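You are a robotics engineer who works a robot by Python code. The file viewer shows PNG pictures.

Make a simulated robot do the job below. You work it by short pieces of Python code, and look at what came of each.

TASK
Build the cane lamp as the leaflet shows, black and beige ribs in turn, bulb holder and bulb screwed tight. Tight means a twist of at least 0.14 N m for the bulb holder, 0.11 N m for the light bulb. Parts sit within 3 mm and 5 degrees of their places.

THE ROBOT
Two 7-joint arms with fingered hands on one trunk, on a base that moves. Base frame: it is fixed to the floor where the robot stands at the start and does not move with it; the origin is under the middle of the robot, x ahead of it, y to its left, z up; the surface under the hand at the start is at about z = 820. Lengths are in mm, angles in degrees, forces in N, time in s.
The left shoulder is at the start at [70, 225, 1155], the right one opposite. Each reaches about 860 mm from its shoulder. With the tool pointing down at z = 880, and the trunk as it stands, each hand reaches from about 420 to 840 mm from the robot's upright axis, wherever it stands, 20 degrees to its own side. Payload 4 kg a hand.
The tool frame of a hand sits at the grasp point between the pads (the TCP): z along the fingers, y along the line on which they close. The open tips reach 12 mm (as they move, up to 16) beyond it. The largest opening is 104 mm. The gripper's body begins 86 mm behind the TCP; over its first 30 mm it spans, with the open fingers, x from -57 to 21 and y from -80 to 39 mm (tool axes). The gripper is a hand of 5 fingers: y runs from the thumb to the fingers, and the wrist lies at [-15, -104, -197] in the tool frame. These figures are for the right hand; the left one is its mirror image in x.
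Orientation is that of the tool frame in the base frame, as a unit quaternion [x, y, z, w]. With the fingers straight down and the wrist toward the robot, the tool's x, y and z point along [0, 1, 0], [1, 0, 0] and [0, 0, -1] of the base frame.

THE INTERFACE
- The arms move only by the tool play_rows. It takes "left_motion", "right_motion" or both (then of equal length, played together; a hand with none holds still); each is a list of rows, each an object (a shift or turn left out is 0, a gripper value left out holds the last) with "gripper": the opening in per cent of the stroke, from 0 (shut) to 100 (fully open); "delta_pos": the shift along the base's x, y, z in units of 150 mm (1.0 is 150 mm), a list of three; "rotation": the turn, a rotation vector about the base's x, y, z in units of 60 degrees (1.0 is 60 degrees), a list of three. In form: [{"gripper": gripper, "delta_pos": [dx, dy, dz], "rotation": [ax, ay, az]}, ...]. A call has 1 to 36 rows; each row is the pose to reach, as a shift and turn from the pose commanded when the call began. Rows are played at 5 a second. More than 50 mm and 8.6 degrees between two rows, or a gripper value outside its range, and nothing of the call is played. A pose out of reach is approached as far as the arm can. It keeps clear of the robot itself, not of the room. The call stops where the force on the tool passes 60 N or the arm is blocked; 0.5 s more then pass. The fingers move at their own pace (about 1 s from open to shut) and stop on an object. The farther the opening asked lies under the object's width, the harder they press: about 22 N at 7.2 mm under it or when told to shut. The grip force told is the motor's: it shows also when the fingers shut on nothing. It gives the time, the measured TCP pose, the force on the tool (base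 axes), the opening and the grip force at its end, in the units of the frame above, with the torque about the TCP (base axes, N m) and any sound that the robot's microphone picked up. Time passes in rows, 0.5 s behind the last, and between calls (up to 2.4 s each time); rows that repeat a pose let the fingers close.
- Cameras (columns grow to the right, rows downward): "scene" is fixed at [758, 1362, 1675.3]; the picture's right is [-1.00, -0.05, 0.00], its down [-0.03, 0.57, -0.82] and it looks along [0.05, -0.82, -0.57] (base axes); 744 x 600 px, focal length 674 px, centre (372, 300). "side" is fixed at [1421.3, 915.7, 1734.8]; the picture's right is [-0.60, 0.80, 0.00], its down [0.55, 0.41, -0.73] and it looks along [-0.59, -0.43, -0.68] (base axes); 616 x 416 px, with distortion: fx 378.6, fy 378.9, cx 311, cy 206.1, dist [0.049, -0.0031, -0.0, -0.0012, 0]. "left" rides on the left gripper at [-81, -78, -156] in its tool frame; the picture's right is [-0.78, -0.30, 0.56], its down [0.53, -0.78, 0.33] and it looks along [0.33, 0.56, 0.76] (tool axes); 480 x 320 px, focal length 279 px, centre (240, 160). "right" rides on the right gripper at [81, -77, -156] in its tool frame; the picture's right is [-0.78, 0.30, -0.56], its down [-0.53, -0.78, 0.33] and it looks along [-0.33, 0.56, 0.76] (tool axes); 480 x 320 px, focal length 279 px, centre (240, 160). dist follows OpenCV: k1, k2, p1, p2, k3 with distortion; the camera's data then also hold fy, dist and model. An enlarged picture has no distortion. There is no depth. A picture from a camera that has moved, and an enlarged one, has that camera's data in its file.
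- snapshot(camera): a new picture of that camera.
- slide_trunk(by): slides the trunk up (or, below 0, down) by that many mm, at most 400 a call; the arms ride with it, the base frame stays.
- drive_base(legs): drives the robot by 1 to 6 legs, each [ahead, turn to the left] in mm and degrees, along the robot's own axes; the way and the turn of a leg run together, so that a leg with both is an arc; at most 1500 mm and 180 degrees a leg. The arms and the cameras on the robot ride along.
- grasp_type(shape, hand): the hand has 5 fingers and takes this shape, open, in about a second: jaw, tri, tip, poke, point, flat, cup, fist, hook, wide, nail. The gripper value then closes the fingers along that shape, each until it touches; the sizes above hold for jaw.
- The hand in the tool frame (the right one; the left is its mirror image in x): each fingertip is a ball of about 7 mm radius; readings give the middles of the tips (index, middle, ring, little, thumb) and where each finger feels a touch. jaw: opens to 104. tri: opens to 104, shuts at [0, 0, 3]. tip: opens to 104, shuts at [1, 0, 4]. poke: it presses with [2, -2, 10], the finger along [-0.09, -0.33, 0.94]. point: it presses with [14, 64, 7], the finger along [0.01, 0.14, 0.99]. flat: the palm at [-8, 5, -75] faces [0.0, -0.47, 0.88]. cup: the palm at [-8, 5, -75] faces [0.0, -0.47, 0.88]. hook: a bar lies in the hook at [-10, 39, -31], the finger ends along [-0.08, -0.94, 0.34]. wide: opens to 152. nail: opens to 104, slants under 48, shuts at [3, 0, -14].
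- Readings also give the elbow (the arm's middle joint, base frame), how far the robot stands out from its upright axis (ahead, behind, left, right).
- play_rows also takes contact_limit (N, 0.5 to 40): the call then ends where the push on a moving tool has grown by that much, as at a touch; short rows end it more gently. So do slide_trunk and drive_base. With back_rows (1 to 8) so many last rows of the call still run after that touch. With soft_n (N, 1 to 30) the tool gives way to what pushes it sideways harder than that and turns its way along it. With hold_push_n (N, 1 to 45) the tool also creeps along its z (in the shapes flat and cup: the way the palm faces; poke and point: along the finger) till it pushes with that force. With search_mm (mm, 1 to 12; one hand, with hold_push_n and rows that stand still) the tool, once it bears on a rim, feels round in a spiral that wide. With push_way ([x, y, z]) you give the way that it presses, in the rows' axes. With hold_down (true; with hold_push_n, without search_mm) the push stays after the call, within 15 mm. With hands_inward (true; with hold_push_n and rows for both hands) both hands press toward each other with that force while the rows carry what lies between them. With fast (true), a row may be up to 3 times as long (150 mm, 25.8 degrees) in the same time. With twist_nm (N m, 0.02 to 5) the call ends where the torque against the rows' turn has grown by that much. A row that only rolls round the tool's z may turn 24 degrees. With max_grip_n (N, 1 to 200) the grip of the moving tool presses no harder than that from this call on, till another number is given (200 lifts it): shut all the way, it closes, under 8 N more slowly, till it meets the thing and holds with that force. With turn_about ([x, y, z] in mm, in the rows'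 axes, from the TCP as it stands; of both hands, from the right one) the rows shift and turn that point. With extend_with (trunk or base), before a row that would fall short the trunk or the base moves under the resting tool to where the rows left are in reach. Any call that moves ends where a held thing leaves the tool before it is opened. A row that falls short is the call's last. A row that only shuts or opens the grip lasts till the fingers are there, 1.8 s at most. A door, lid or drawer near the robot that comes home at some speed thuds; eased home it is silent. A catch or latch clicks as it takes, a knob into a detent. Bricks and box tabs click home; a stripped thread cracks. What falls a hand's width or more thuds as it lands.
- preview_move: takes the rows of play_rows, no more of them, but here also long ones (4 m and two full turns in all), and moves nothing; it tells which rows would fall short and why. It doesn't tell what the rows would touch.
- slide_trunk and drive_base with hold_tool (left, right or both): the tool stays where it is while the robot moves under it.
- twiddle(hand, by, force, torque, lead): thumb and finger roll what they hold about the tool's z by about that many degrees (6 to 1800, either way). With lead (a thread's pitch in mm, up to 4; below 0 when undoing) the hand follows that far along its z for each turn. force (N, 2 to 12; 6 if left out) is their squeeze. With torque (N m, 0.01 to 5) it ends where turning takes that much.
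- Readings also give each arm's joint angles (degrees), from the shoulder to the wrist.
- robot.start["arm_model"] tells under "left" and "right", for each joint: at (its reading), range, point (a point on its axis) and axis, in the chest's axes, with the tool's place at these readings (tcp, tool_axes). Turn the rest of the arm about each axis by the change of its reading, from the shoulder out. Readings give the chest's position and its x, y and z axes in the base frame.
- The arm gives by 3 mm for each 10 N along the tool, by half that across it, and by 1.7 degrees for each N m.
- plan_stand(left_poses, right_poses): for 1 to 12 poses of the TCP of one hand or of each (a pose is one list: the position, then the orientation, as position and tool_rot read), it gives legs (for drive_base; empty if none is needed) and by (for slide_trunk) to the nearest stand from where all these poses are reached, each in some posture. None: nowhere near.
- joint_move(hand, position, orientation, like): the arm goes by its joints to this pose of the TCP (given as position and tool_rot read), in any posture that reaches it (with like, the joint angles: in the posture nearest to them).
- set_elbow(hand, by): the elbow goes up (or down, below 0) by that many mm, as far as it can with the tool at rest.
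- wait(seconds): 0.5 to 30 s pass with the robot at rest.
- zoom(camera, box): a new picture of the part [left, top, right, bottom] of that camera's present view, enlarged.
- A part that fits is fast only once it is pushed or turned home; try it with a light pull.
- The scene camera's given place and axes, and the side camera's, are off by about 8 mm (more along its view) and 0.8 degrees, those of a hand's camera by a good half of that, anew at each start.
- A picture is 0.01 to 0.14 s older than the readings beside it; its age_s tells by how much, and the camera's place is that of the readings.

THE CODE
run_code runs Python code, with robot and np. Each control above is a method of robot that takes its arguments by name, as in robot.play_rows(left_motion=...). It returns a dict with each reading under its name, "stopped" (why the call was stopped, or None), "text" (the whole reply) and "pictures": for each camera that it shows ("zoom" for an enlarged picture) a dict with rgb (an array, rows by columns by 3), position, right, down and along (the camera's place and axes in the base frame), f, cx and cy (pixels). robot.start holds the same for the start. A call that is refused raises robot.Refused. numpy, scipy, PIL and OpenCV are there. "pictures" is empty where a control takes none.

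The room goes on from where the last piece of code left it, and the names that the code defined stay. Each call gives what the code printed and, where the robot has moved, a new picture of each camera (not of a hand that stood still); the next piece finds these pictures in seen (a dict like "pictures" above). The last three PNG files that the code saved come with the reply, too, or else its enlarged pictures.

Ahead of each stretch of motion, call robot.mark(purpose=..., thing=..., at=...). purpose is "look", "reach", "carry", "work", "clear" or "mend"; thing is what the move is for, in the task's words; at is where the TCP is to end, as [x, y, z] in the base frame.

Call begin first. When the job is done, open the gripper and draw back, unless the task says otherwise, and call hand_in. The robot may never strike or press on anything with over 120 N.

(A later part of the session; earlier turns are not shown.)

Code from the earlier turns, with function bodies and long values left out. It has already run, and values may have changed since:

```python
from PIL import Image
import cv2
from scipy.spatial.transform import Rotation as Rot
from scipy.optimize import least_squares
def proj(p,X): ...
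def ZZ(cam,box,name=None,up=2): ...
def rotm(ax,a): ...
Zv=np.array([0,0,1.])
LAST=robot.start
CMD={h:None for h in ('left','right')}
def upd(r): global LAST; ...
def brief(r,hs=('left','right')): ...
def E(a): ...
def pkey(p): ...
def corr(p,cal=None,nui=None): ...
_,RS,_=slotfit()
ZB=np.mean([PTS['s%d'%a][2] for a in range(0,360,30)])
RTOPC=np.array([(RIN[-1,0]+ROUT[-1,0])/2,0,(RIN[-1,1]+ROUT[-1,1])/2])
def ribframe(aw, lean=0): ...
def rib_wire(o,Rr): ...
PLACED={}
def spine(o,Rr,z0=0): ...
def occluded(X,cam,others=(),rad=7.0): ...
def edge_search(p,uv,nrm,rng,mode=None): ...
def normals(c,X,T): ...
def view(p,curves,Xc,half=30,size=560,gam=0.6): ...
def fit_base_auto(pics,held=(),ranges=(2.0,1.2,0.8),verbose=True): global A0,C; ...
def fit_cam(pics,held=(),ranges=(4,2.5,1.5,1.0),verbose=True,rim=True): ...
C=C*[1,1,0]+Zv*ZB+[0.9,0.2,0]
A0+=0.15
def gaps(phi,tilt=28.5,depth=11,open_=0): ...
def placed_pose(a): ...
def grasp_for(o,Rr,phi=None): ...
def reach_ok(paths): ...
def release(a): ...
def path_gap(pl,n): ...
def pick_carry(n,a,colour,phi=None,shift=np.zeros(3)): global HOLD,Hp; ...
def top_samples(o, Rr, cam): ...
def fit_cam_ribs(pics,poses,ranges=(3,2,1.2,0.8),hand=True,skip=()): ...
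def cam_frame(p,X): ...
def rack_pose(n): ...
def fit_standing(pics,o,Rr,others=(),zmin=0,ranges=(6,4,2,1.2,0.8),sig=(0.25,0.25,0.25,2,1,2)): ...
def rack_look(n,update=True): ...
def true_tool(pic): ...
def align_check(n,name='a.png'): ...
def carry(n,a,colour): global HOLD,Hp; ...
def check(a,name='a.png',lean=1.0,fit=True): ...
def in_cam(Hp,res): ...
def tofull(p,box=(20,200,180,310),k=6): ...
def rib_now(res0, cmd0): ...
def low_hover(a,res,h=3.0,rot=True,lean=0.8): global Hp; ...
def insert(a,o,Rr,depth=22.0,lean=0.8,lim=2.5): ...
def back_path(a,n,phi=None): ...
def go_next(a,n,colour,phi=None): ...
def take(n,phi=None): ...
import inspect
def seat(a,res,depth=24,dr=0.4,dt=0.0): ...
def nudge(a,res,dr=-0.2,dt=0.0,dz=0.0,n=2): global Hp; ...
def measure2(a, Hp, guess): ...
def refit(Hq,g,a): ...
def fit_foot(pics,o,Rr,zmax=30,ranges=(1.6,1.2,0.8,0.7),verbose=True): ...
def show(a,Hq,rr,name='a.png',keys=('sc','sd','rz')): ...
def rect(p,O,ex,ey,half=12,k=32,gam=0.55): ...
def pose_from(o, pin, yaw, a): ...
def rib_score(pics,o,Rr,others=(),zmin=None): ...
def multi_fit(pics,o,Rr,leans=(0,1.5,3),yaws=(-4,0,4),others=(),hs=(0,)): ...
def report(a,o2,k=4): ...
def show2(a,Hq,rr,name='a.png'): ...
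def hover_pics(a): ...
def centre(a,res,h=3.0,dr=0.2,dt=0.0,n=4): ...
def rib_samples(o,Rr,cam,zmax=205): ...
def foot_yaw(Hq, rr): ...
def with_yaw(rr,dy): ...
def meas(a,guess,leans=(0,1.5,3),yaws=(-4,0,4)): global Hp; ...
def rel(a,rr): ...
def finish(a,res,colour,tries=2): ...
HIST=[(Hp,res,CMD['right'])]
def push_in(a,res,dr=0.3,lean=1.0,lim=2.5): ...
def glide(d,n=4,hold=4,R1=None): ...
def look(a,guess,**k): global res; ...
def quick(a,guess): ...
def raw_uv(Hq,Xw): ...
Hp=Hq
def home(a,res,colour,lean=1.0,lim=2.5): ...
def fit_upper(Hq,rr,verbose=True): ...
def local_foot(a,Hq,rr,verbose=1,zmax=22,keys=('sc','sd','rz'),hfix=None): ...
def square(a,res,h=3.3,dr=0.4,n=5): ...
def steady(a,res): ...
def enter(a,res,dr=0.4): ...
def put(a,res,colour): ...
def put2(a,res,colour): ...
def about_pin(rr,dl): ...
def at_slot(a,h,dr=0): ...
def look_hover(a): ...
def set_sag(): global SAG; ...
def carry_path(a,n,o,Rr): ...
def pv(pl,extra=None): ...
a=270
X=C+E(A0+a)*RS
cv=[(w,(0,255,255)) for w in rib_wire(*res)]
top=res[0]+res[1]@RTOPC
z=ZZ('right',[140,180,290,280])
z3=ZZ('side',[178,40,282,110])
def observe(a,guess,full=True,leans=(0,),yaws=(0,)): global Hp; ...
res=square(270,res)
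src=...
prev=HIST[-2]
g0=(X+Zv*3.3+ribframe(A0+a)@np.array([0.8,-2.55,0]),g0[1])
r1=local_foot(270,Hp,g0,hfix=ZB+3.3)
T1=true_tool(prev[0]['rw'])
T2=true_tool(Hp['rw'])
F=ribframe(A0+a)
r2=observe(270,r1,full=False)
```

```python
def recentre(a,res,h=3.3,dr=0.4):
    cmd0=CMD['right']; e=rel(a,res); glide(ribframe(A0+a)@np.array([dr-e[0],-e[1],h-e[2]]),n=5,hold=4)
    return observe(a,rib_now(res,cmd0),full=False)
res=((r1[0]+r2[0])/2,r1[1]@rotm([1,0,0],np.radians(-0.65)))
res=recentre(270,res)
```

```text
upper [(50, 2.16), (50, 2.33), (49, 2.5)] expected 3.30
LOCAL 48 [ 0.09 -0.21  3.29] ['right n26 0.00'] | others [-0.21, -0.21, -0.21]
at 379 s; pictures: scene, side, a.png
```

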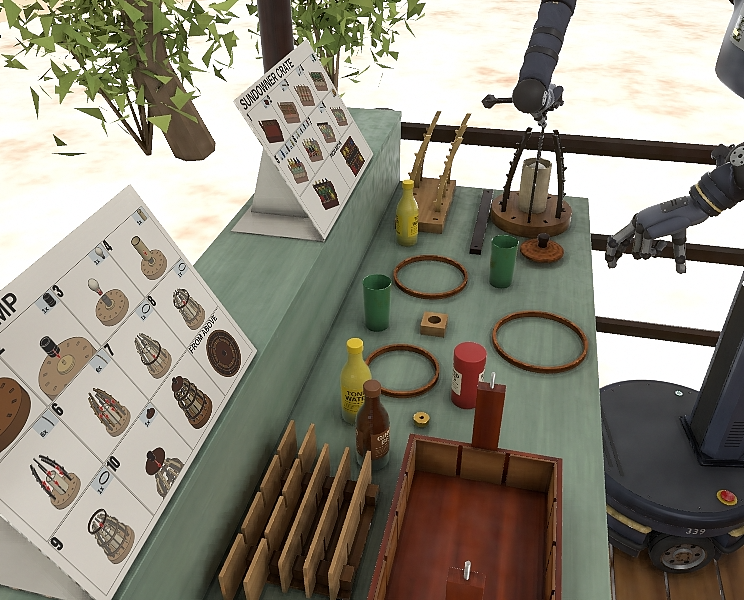

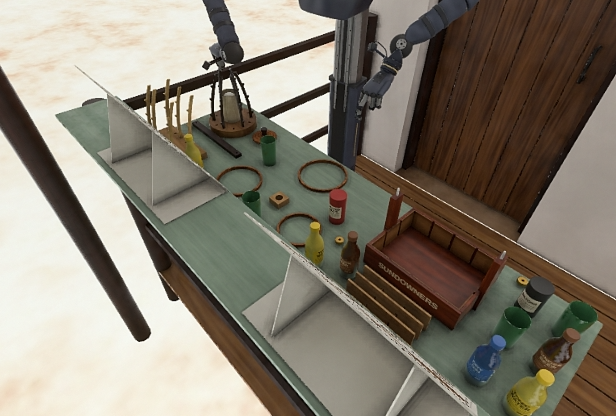

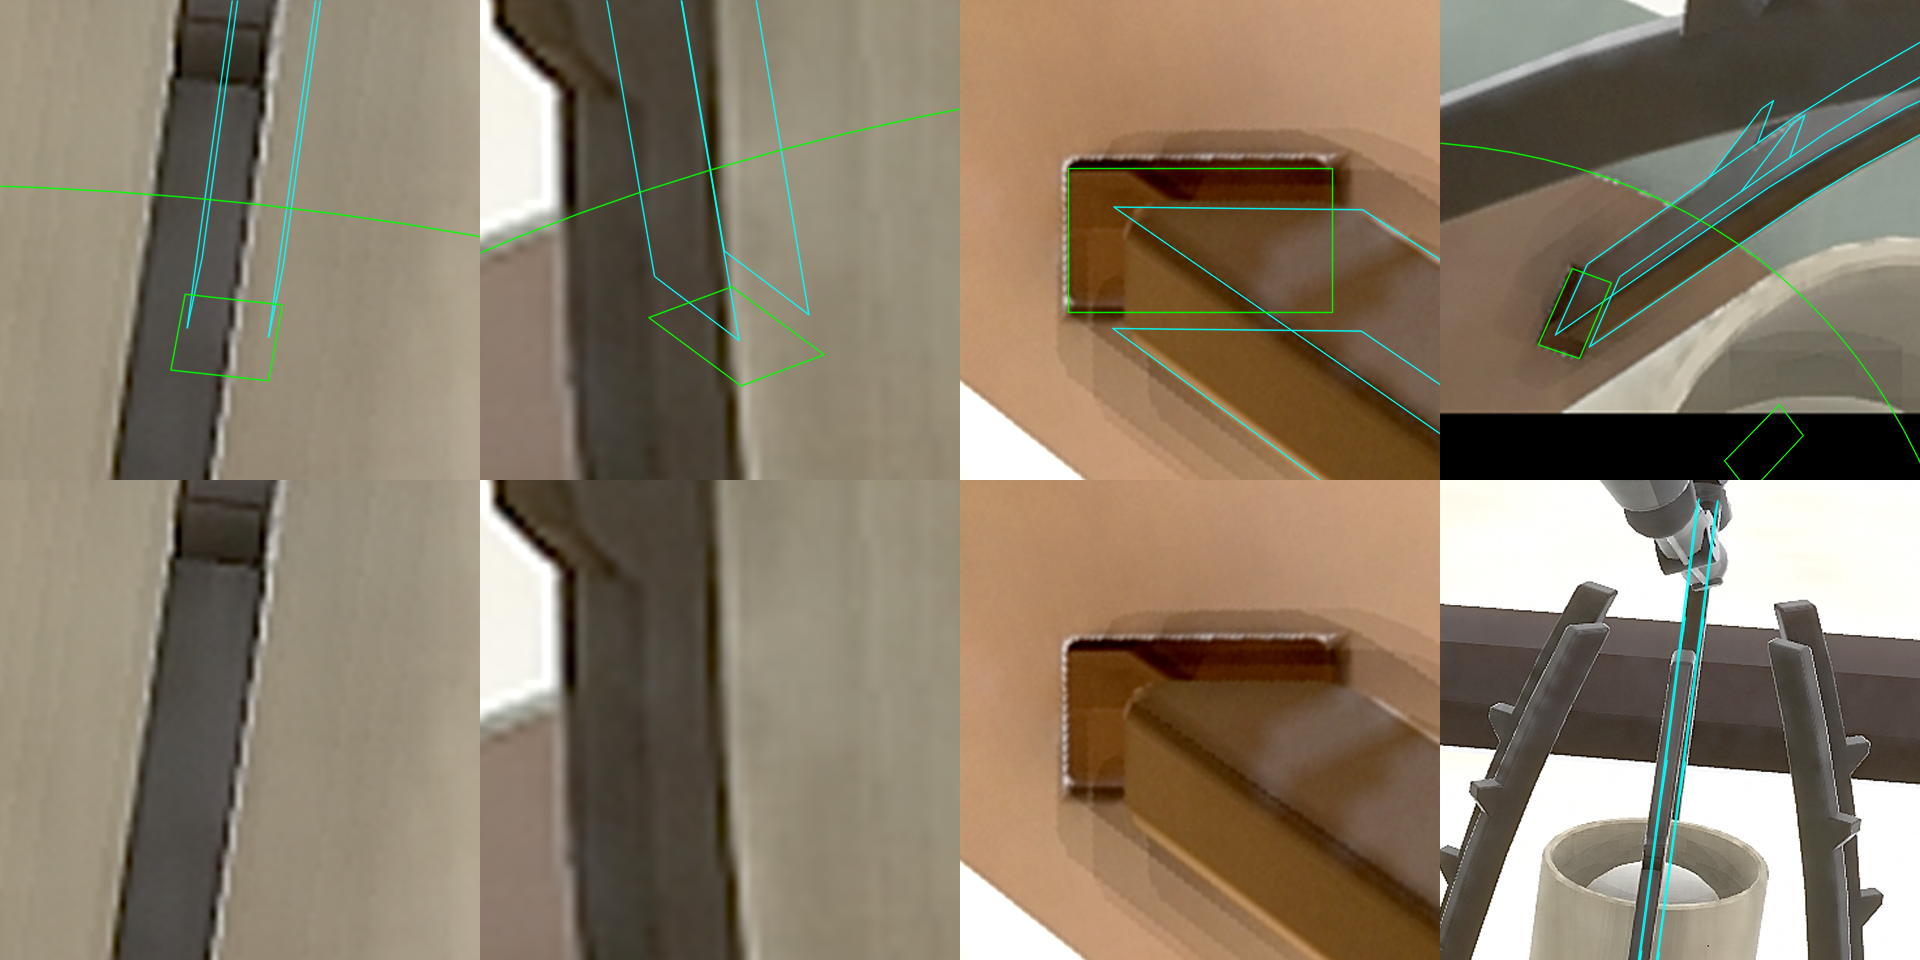

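```python
res=local_foot(270,Hp,res,hfix=ZB+3.0)
res=steady(270,res); res=(res[0]-E(A0+360)*0.1,res[1]); print('mean',rel(270,res))
res=enter(270,res)
```

```text
LOCAL 48 [ 0.25 -0.32  2.99] ['right n26 0.00'] | others [-0.32, -0.32, -0.31]
upper [(51, 2.43), (50, 2.25), (49, 1.98)] expected 2.99
LOCAL 49 [0.51 0.03 2.98] ['right n26 0.00'] | others [0.03, 0.03, 0.03]
mean [ 0.38 -0.24  2.98]
F [-0.6, -0.6, 0.5]
upper [(57, 2.16), (57, 2.15), (56, 1.99)] expected 0.40
LOCAL 18 [-0.28 -1.69  0.4 ] ['right n13 -0.00'] | others [-3.53, -5.8, 2.22]
at 381 s; pictures: scene, side, a.png
```

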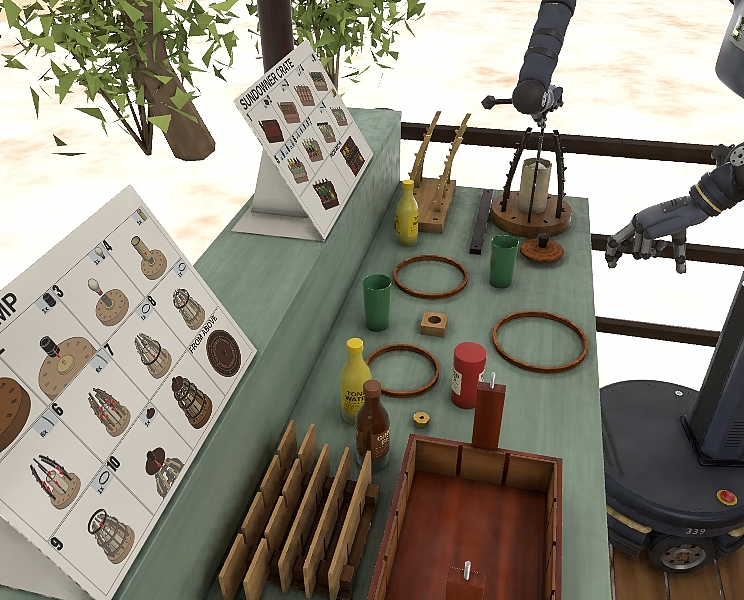

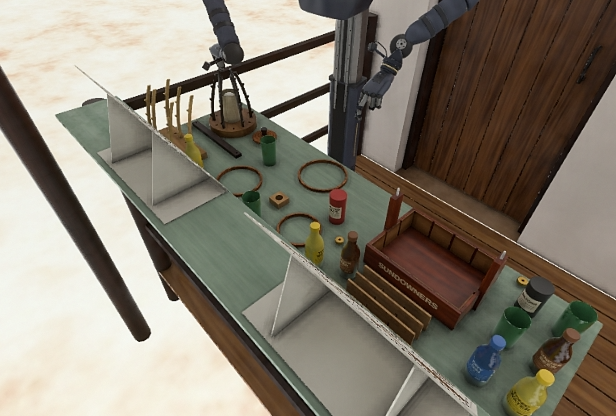

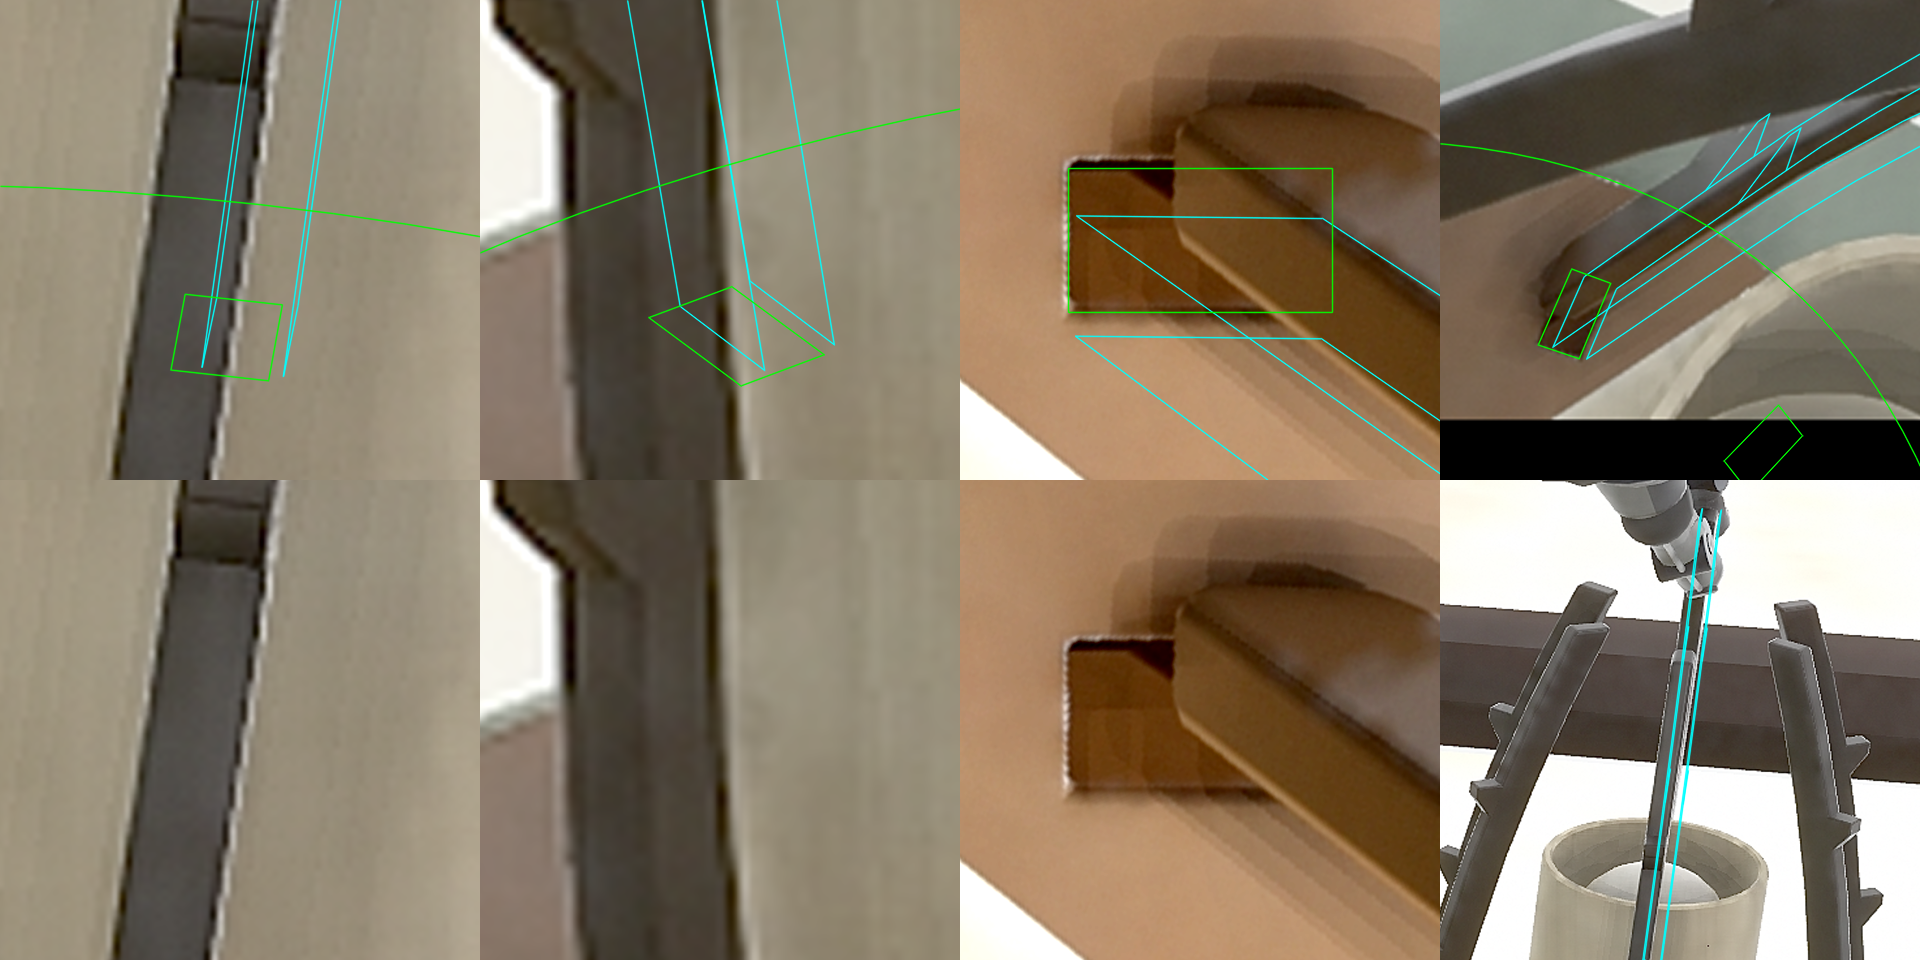

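```python
def shift_report(a,i=-2,j=-1):
    T1=true_tool(HIST[i][0]['rw']); T2=true_tool(HIST[j][0]['rw']); F=ribframe(A0+a); X=C+E(A0+a)*RS
    print('tool shift',F.T@(T2[0]-T1[0]),'rot',np.degrees(F.T@Rot.from_matrix(T2[1]@T1[1].T).as_rotvec()),'rigid foot',F.T@(T2[0]+T2[1]@T1[1].T@(X-T1[0])-X),'asked',F.T@(HIST[j][2][0]-HIST[i][2][0]))
shift_report(270)
hov=HIST[-2][1]
robot.mark(purpose='mend',thing='black rib',at=[float(x) for x in CMD['right'][0]+Zv*2.8])
glide(Zv*2.8,n=4,hold=6)
res=observe(270,(hov[0]+Zv*0.2,hov[1]),full=False); shift_report(270); shift_report(270,-3,-1)
```

```text
tool shift [-0.28  0.22 -2.46] rot [-0.01 -0.03 -0.11] rigid foot [-0.18  0.09 -2.44] asked [ 0.02  0.24 -2.58]
upper [(57, 3.75), (57, 3.46), (56, 3.3)] expected 3.18
LOCAL 45 [1.87 1.47 3.17] ['right n26 0.04'] | others [1.62, 1.63, 1.64]
tool shift [-0.82  0.62  4.44] rot [ 0.07 -0.09 -0.06] rigid foot [-0.45  0.87  4.5 ] asked [0.  0.  2.8]
tool shift [-1.1   0.84  1.98] rot [ 0.06 -0.12 -0.17] rigid foot [-0.63  0.96  2.06] asked [0.02 0.24 0.22]
at 383 s; pictures: scene, side, a.png
```

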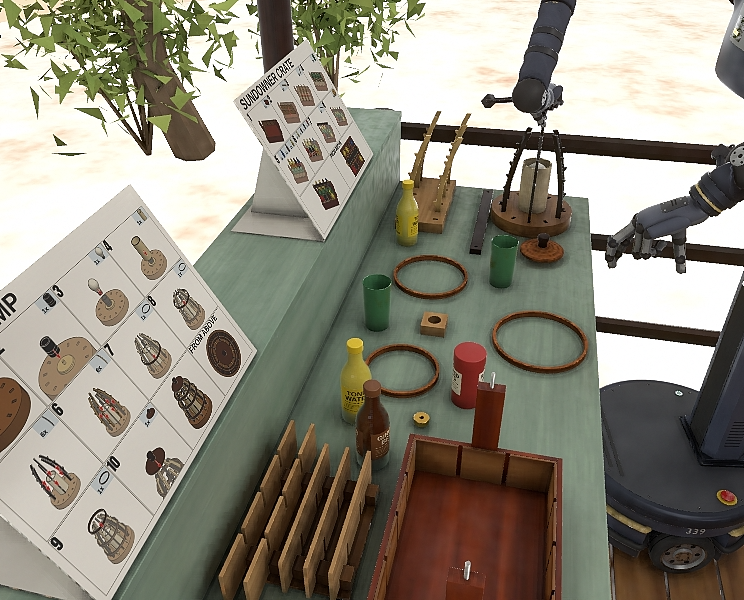

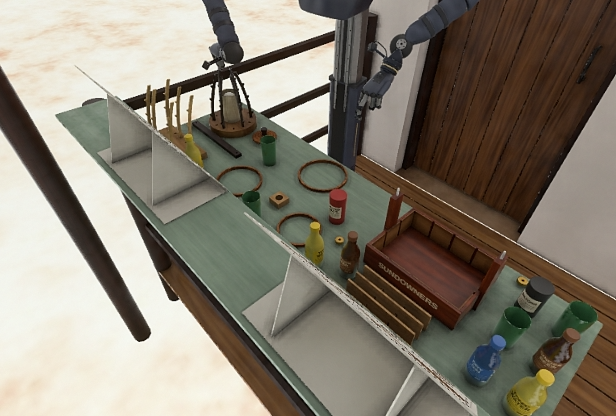

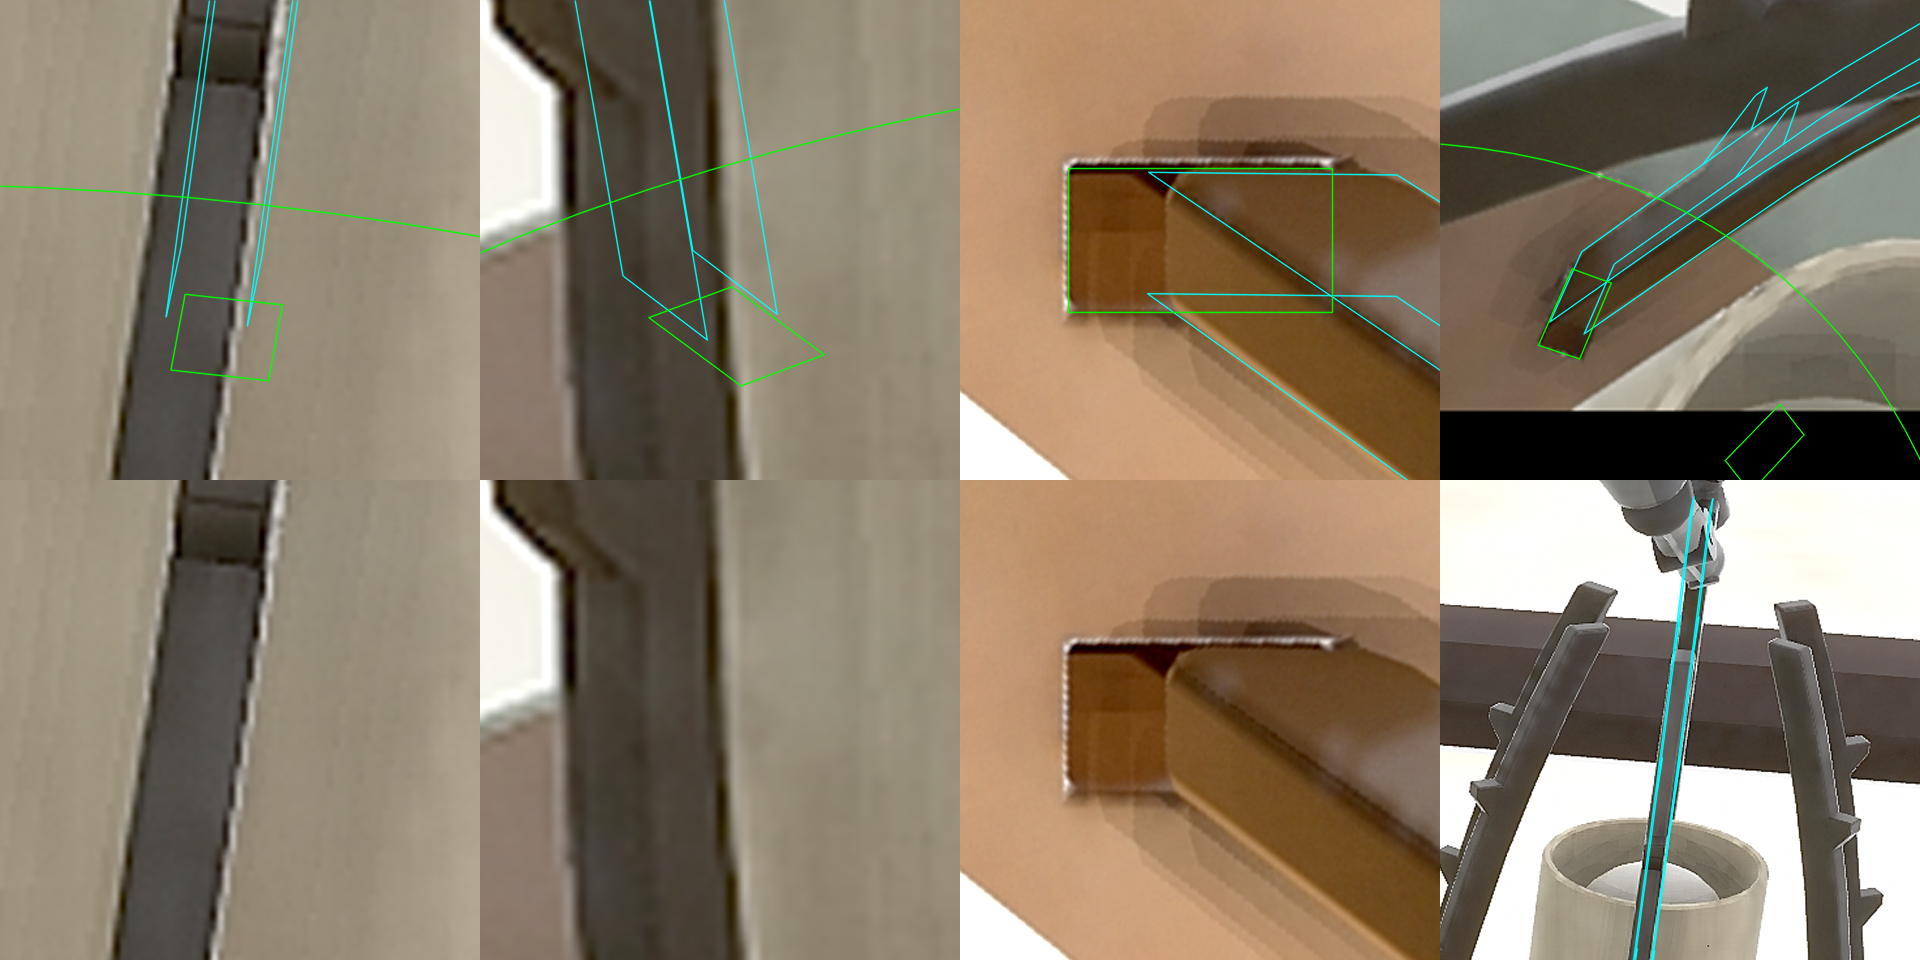

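```python
def fit_whole(a,Hq,rr,verbose=True):
    pics=[Hq[k] for k in ('ref','rw','rz','sc2','sd2','sc','sd')]+([Hq['rt']] if 'rt' in Hq else []); cs=[corr(p) for p in pics]; out=[]
    for dz in (-1.2,0,1.2):
        o,Rr=rr; o=o+Zv*dz+ribframe(A0+a)@np.array([-0.6,0.35,0])*dz; x=np.zeros(6)
        def P_(x): return o+x[:3],Rr@Rot.from_rotvec(np.radians(x[3:])).as_matrix()
        for rg in (2.5,1.5,1.0,0.8):
            o1,R1=P_(x); data=[]
            for p,c in zip(pics,cs):
                P,T=rib_samples(o1,R1,c['position'],206)
                if p['cam']=='right':
                    P2,T2=top_samples(o1,R1,c['position']); P=np.vstack([P,P2,P2,P2]); T=np.vstack([T,T2,T2,T2])
                X_=o1+P@R1.T; k=~occluded(X_,c['position'],())&(X_[:,2]>ZB-0.3); P,T,X_=P[k],T[k],X_[k]
                if len(P)==0: continue
                uv,n=normals(c,X_,T@R1.T); sc=c['f']/((X_-c['position'])@c['along'])
                s,w=edge_search(p,uv,n,max(2,rg*sc.mean())); data.append((c,P,uv+n*s[:,None],n,w*(0.5 if p is Hq['ref'] else 1)*np.where(P[:,2]>220,2,1),sc))
            def f(x):
                o1,R1=P_(x); return np.concatenate([((proj(c,o1+P@R1.T)-tg)*n).sum(1)/sc*w/0.35 for c,P,tg,n,w,sc in data]+[x/np.array([3,3,3,1,1,0.4])])
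            s=least_squares(f,x,loss='cauchy'); x=s.x
        out.append((-s.cost,P_(x)))
    out.sort(key=lambda t:-t[0])
    if verbose: report(a,out,3)
    return out[0][1]
F=ribframe(A0+270); X=C+E(A0+270)*RS
gs=[HIST[-3][1],(X+F@np.array([3,4.2,2.0]),HIST[-3][1][1]@Rot.from_rotvec(np.radians([1.0,-0.8,0])).as_matrix()),(res[0],res[1]@Rot.from_rotvec(np.radians([0.3,-0.5,0])).as_matrix())]
for (Hq,_,_),g in zip(HIST[-3:],gs): w=fit_whole(270,Hq,g); print()
```

```text
-41 [-1.19  1.34  0.43] [ 0.92  0.78 -3.98]
-49 [-1.    1.09  0.55] [ 0.8   0.71 -3.58]
-58 [-1.39  1.41  1.51] [ 0.85  0.65 -3.29]

-43 [3.66 3.81 1.02] [ 1.29 -1.06 -3.1 ]
-45 [3.65 3.83 1.02] [ 1.28 -1.06 -3.04]
-49 [2.99 4.25 2.18] [ 1.38 -0.83 -2.56]

-41 [1.45 1.93 4.41] [ 0.49 -0.56 -1.35]
-41 [1.44 1.94 4.42] [ 0.5  -0.56 -1.32]
-41 [2.08 1.46 3.08] [ 0.47 -0.46 -2.31]
at 383 s; pictures: none, as the robot has not moved
```

```python
def track(HA,HB,Xw,half=14,keys=('sc2','sd2')):
    A=[];b=[]
    for k in keys:
        pa,pb=HA[k],HB[k]; c=corr(pa); u=proj(c,Xw); sc=c['f']/((Xw-c['position'])@c['along']); r=int(half*sc)
        x0,y0=int(u[0])-r,int(u[1])-r; H_,W_=pa['rgb'].shape[:2]; x0=max(x0,14); y0=max(y0,14)
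        ga,gb=[cv2.GaussianBlur(((p['rgb']/255.)**0.6).mean(2).astype(np.float32),(0,0),0.8) for p in (pa,pb)]
        t=ga[y0:y0+2*r,x0:x0+2*r]; m=cv2.matchTemplate(gb[y0-13:y0+2*r+13,x0-13:x0+2*r+13],t,cv2.TM_CCOEFF_NORMED); j,i=np.unravel_index(m.argmax(),m.shape)
        sub=lambda l,c_,r_:(l-r_)/(2*(l-2*c_+r_))
        d=np.array([i-13+(sub(*m[j,i-1:i+2]) if 0<i<26 else 0),j-13+(sub(*m[j-1:j+2,i]) if 0<j<26 else 0)])
        J=np.stack([proj(c,Xw+e)-u for e in np.eye(3)],1); A.append(J/sc); b.append(d/sc)
    A=np.vstack(A); b=np.concatenate(b); x=np.linalg.lstsq(A,b,rcond=None)[0]; return x,np.abs(A@x-b).max()
pt,Rt=CMD['right']; Xw=pt+Rt@np.array([0,-14,-12.])
for i,j in ((-4,-3),(-3,-2),(-2,-1),(-3,-1)):
    x,e=track(HIST[i][0],HIST[j][0],Xw,12); print(i,j,F.T@x,'%.2f'%e,'asked',F.T@(HIST[j][2][0]-HIST[i][2][0]))
Image.fromarray(np.vstack([np.hstack([view(HIST[i][0][k],[],pt-Zv*15,45,500) for i in (-3,-2,-1)]) for k in ('sc2','sd2')])).save('a.png')
```

```text
-4 -3 [ 0.11  0.11 -0.11] 0.04 asked [0. 0. 0.]
-3 -2 [-0.5   0.69 -2.26] 0.05 asked [ 0.02  0.24 -2.58]
-2 -1 [0.41 0.12 2.91] 0.08 asked [0.  0.  2.8]
-3 -1 [0.02 0.84 0.64] 0.01 asked [0.02 0.24 0.22]
at 383 s; pictures: a.png
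```

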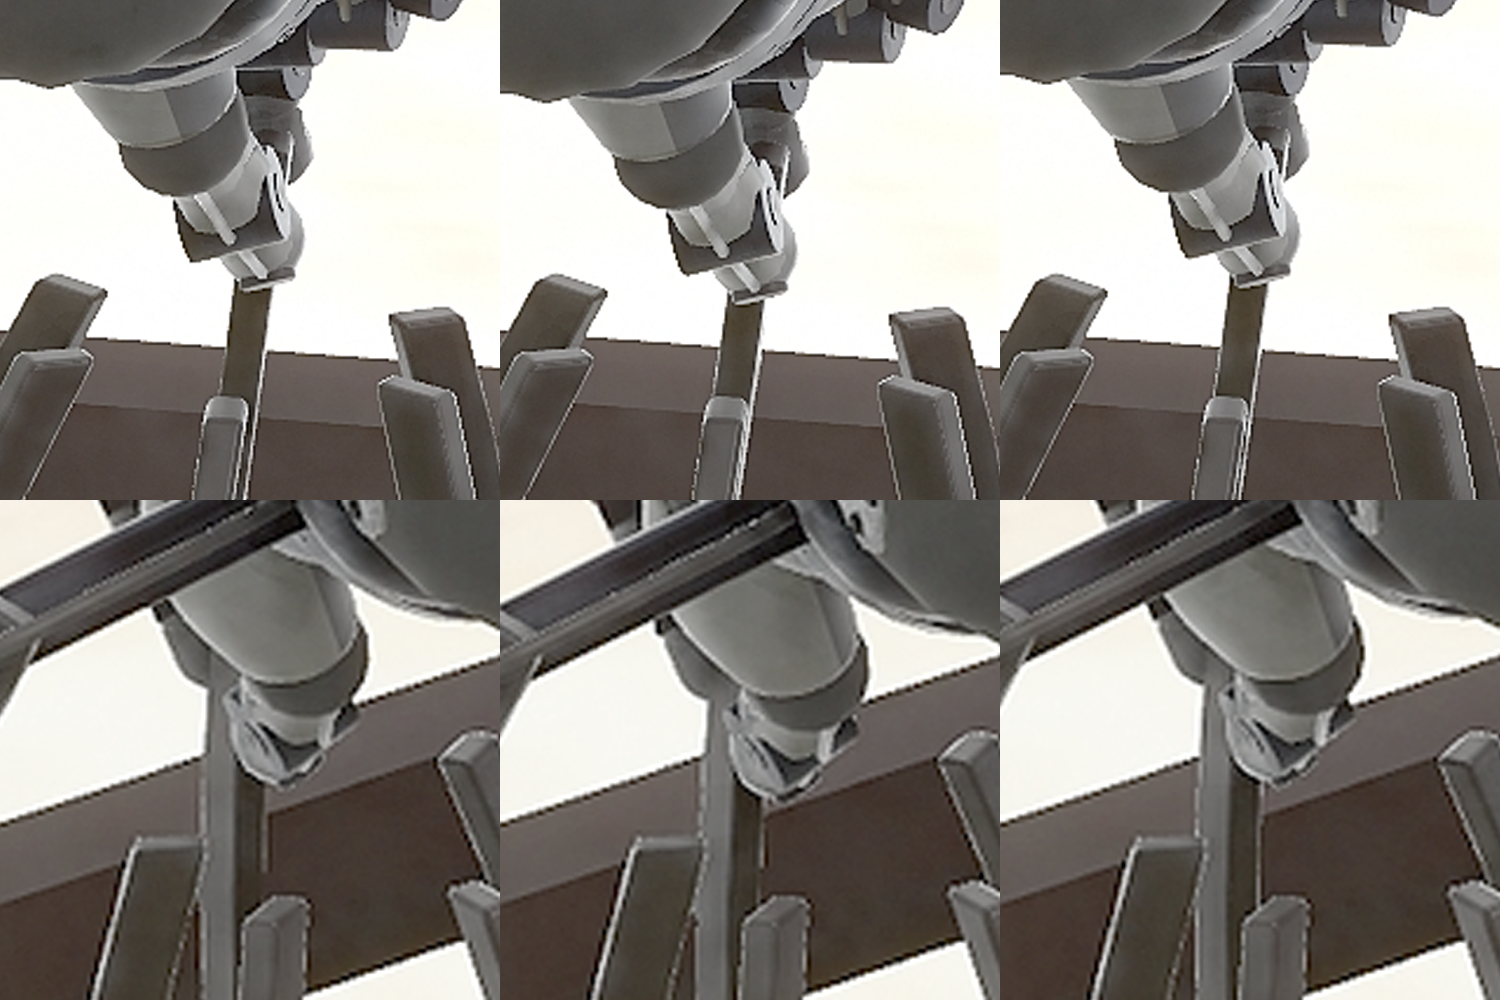

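```python
res=local_foot(270,Hp,(res[0],gs[2][1]),hfix=ZB+4.15)
res=recentre(270,res,h=2.9)
x,e=track(HIST[-2][0],HIST[-1][0],Xw,12); print('hand moved',F.T@x,'asked',F.T@(HIST[-1][2][0]-HIST[-2][2][0]))
res=steady(270,res); print(rel(270,res))
x,e=track(HIST[-2][0],HIST[-1][0],Xw,12); print('hand moved',F.T@x)
```

```text
LOCAL 47 [1.54 1.86 4.14] ['right n26 0.04'] | others [1.86, 1.86, 1.86]
upper [(44, 1.86), (44, 1.79), (43, 1.7)] expected 2.90
LOCAL 46 [0.71 0.35 2.89] ['right n26 0.02'] | others [0.35, 0.35, 0.33]
hand moved [-0.72 -1.9  -1.48] asked [-1.14 -1.86 -1.24]
upper [(45, 2.29), (45, 2.17), (40, 1.89)] expected 2.89
LOCAL 46 [0.72 0.08 2.88] ['right n26 0.02'] | others [0.08, 0.09, 0.09]
[0.71 0.22 2.88]
hand moved [-0.01 -0.01  0.03]
at 386 s; pictures: scene, side, a.png
```

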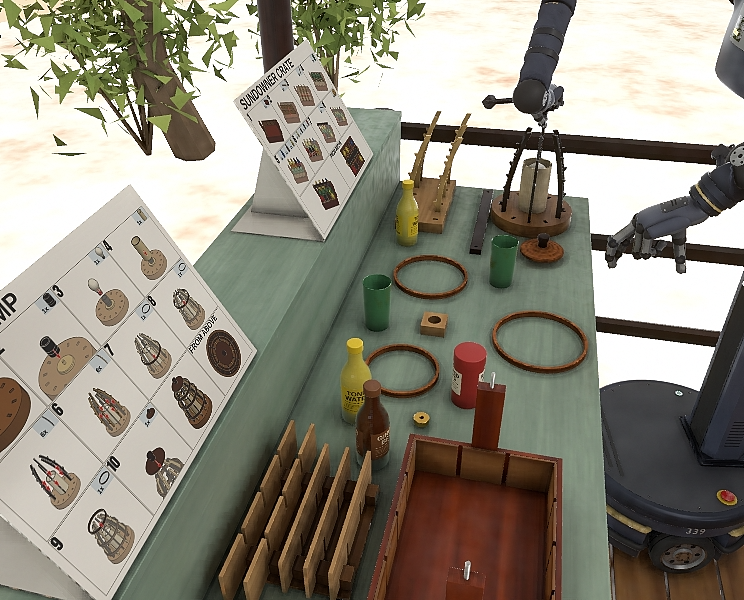

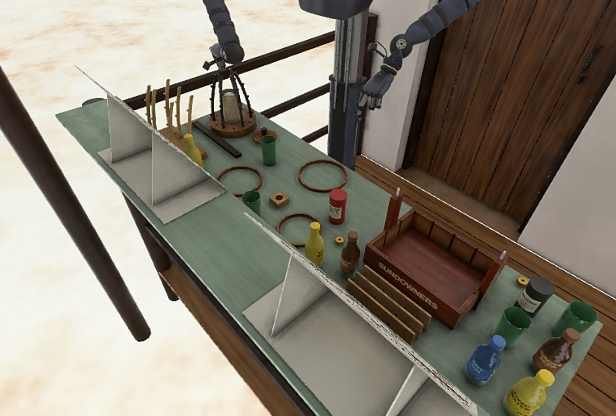

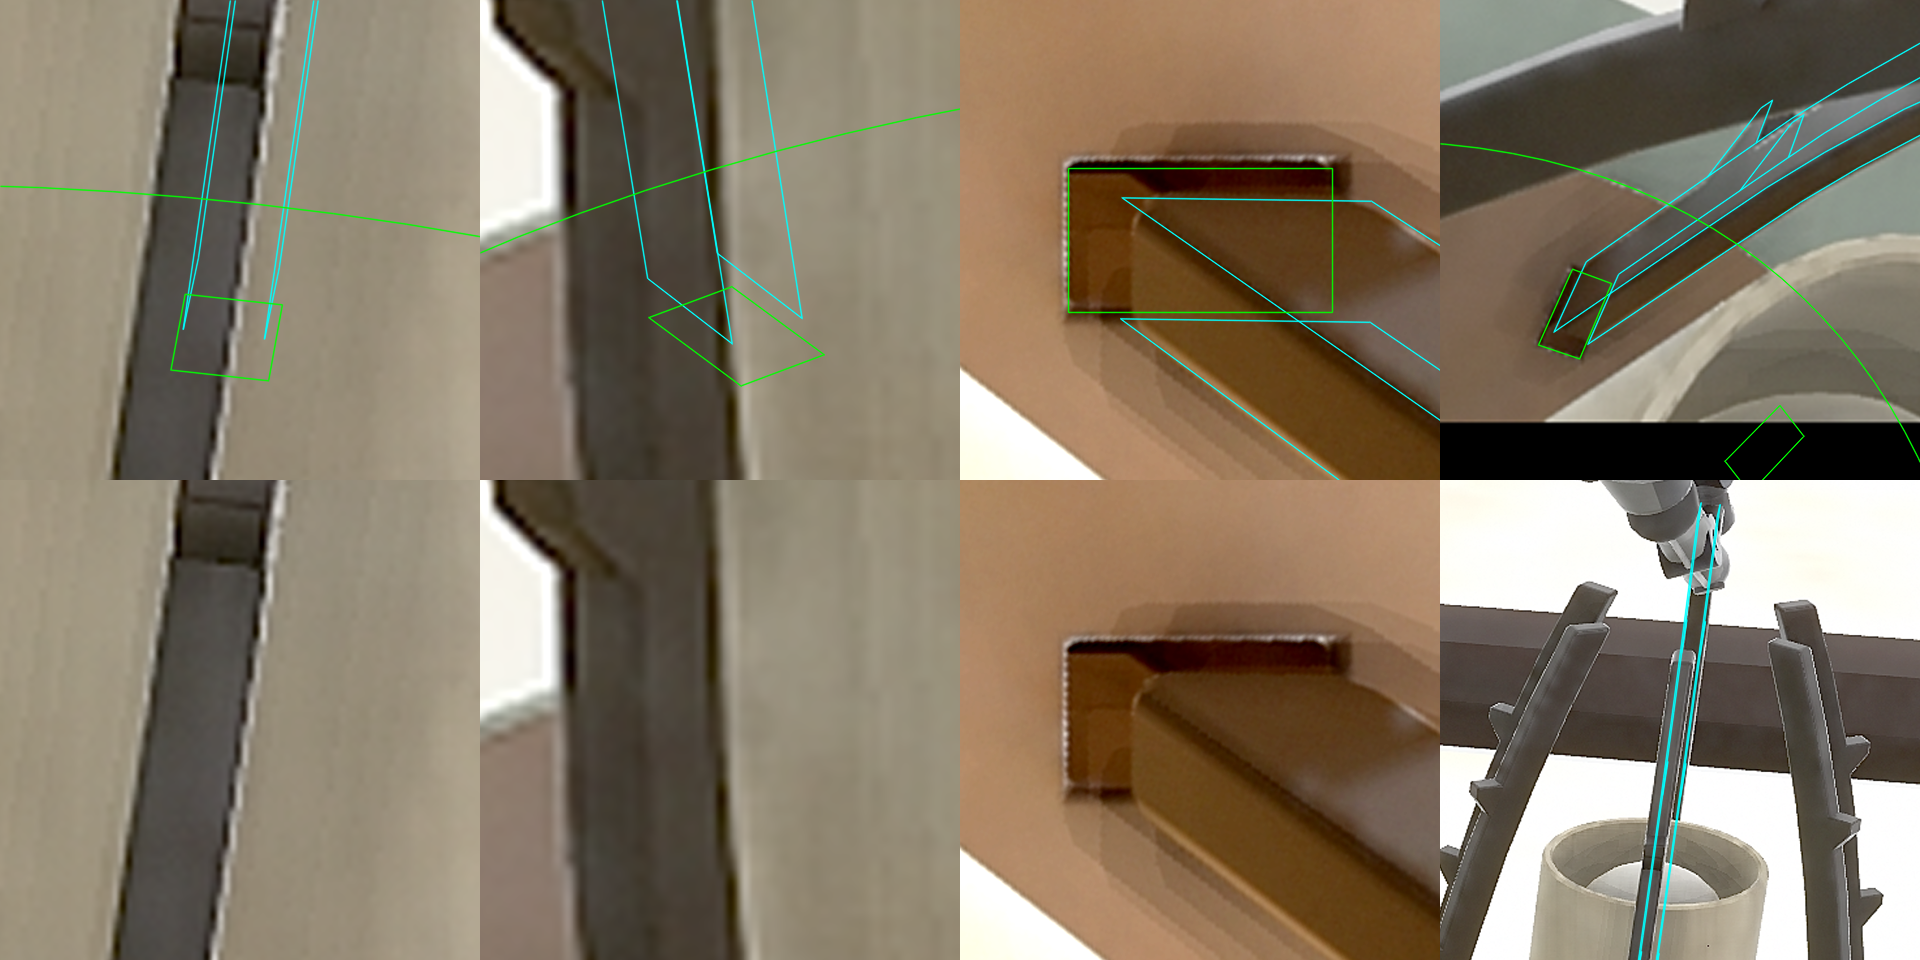

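```python
res=enter(270,(res[0]+E(A0+360)*0.15,res[1]))
x,e=track(HIST[-2][0],HIST[-1][0],Xw,12); print('hand moved',F.T@x,'asked',F.T@(HIST[-1][2][0]-HIST[-2][2][0]))
```

```text
F [-1.1, 0.2, 0.1]
upper [(42, -0.72), (41, -0.41), (40, 0.36)] expected 0.38
LOCAL 38 [ 5.27 -3.34  0.38] ['right n26 0.01'] | others [-3.42, -3.22, -3.2]
hand moved [-0.15 -0.58 -2.33] asked [-0.31 -0.37 -2.5 ]
at 388 s; pictures: scene, side, a.png
```

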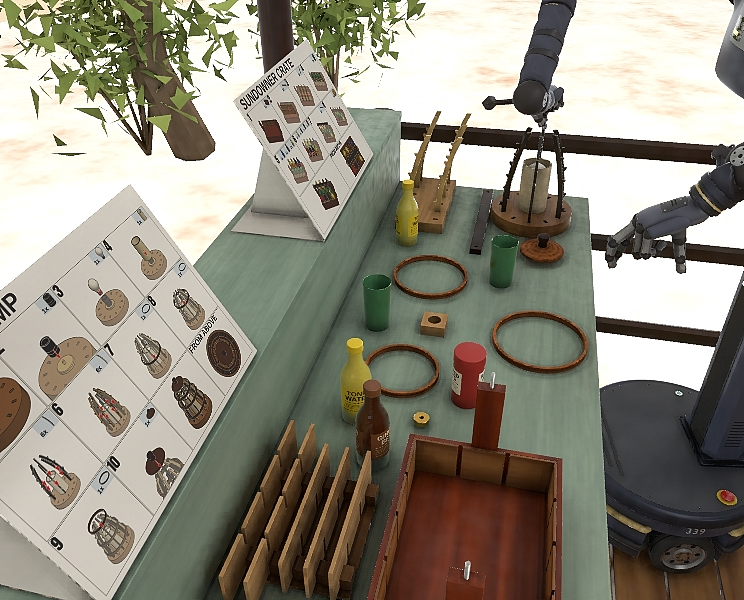

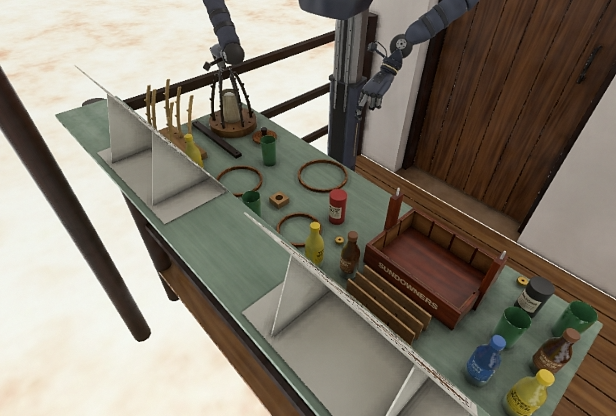

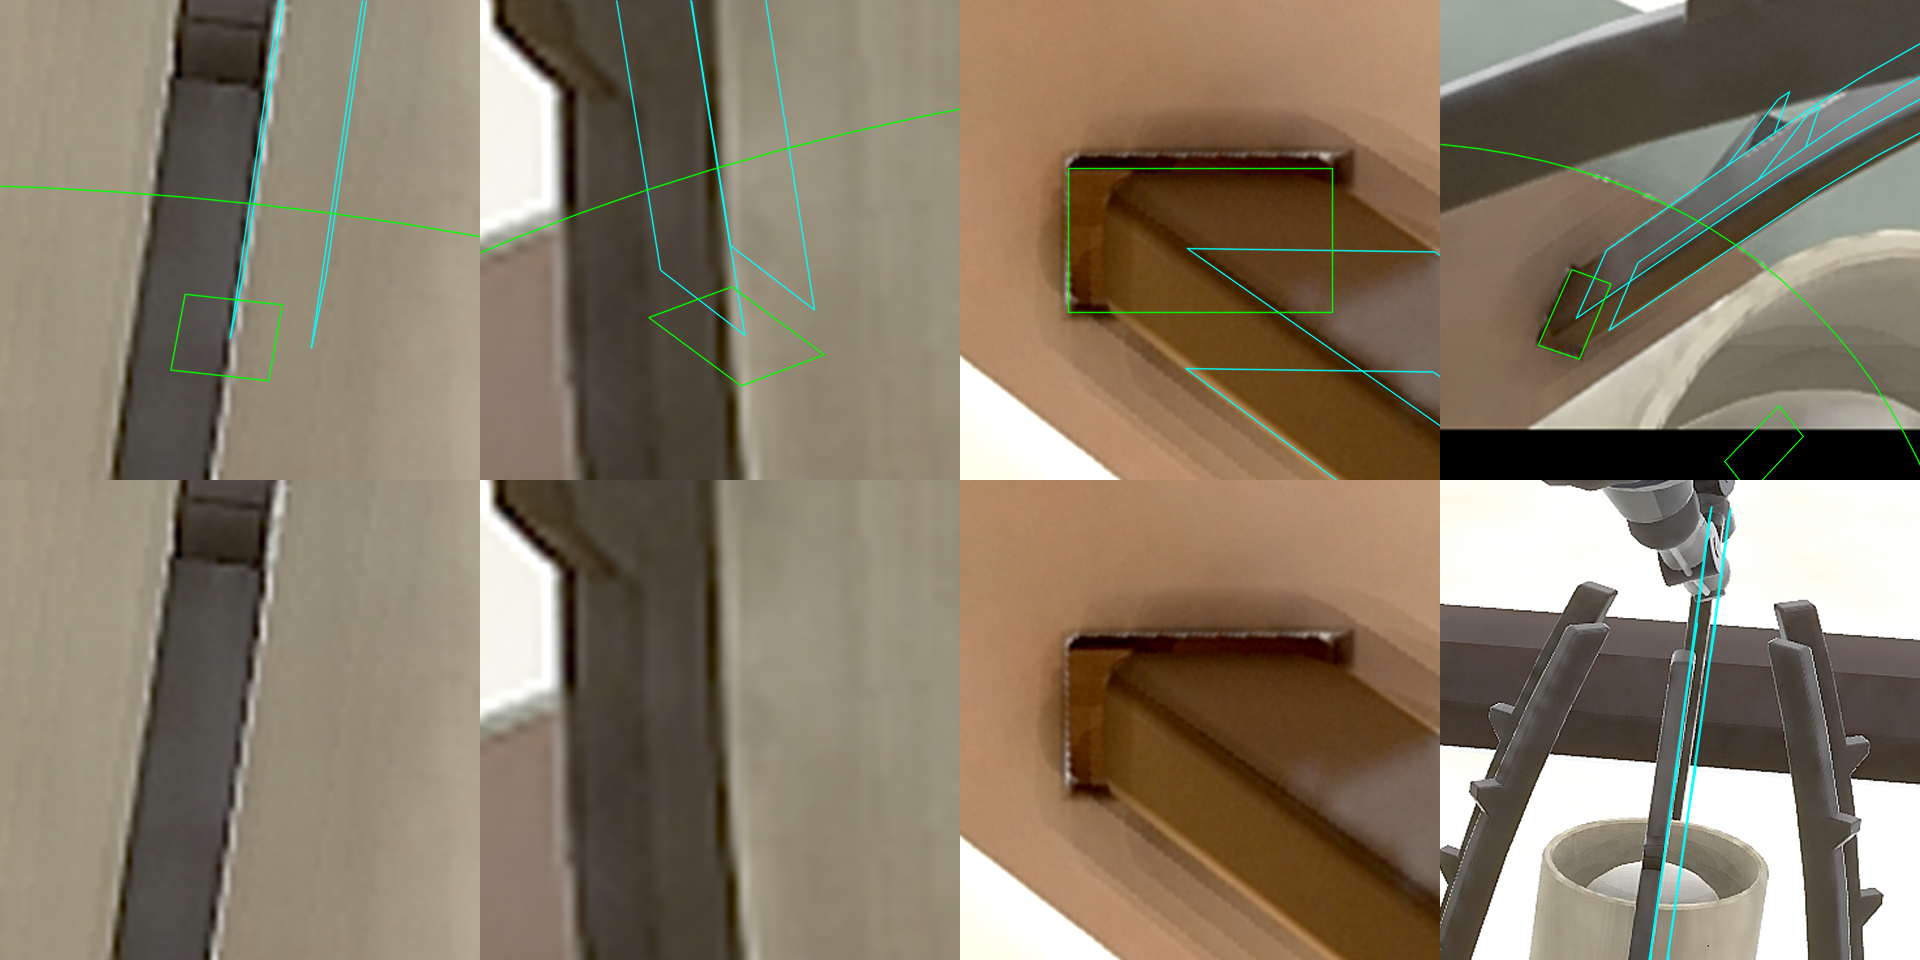

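```python
exec(inspect.getsource(local_foot).replace("for u in (-6,-4.8,-3.6,-2.4,-1.2,1.2,2.4,3.6,4.8,6)]","for u in ((-6,-4.8,-3.6,-2.4,-1.2,1.2,2.4,3.6,4.8,6) if hfix>ZB+1.5 else (-0.7,0.7))]") if False else src.replace("for u in (-6,-4.8,-3.6,-2.4,-1.2,1.2,2.4,3.6,4.8,6)]","for u in ((-6,-4.8,-3.6,-2.4,-1.2,1.2,2.4,3.6,4.8,6) if hfix>ZB+1.5 else (-0.7,0.7))]"))
res=(X+F@np.array([0.7,-0.1,0.4]),res[1])
print(np.degrees(Rot.from_matrix(F.T@res[1]).as_rotvec()))
ok=home(270,res,'black'); print(ok)
```

```text
[ 0.16 -0.5  -0.61]
STOPPED: stopped in row 12 (right hand): the force on the tool changed by as much as was asked; the commanded pose now lies on the row's line, as far along as the tool got
t390.5 right [ 418.9 -286.1 1058. ] err [0. 0. 0.] [0. 0. 0.] F [0.1, 0.1, 1.7] M [-0.01, -0.01, 0.02] w 7.1 gf 6.2 q [  86   16 -135   82  -85  112  -11] elb [ 388 -298 1396]
    right_touch: [[0.1, 5.3, 4.7], -, -, -, [-0.1, -7.1, 3.1]]
    right joints allow a turn about the tool's z of: [190.0, -150.0]
    stopped in row 12 (right hand): the force on the tool changed by as much as was asked; the commanded pose now lies on the row's line, as far along as the tool got
went down 16.7 needed 18.9
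True
at 390 s; pictures: scene, right, side, b.png
```

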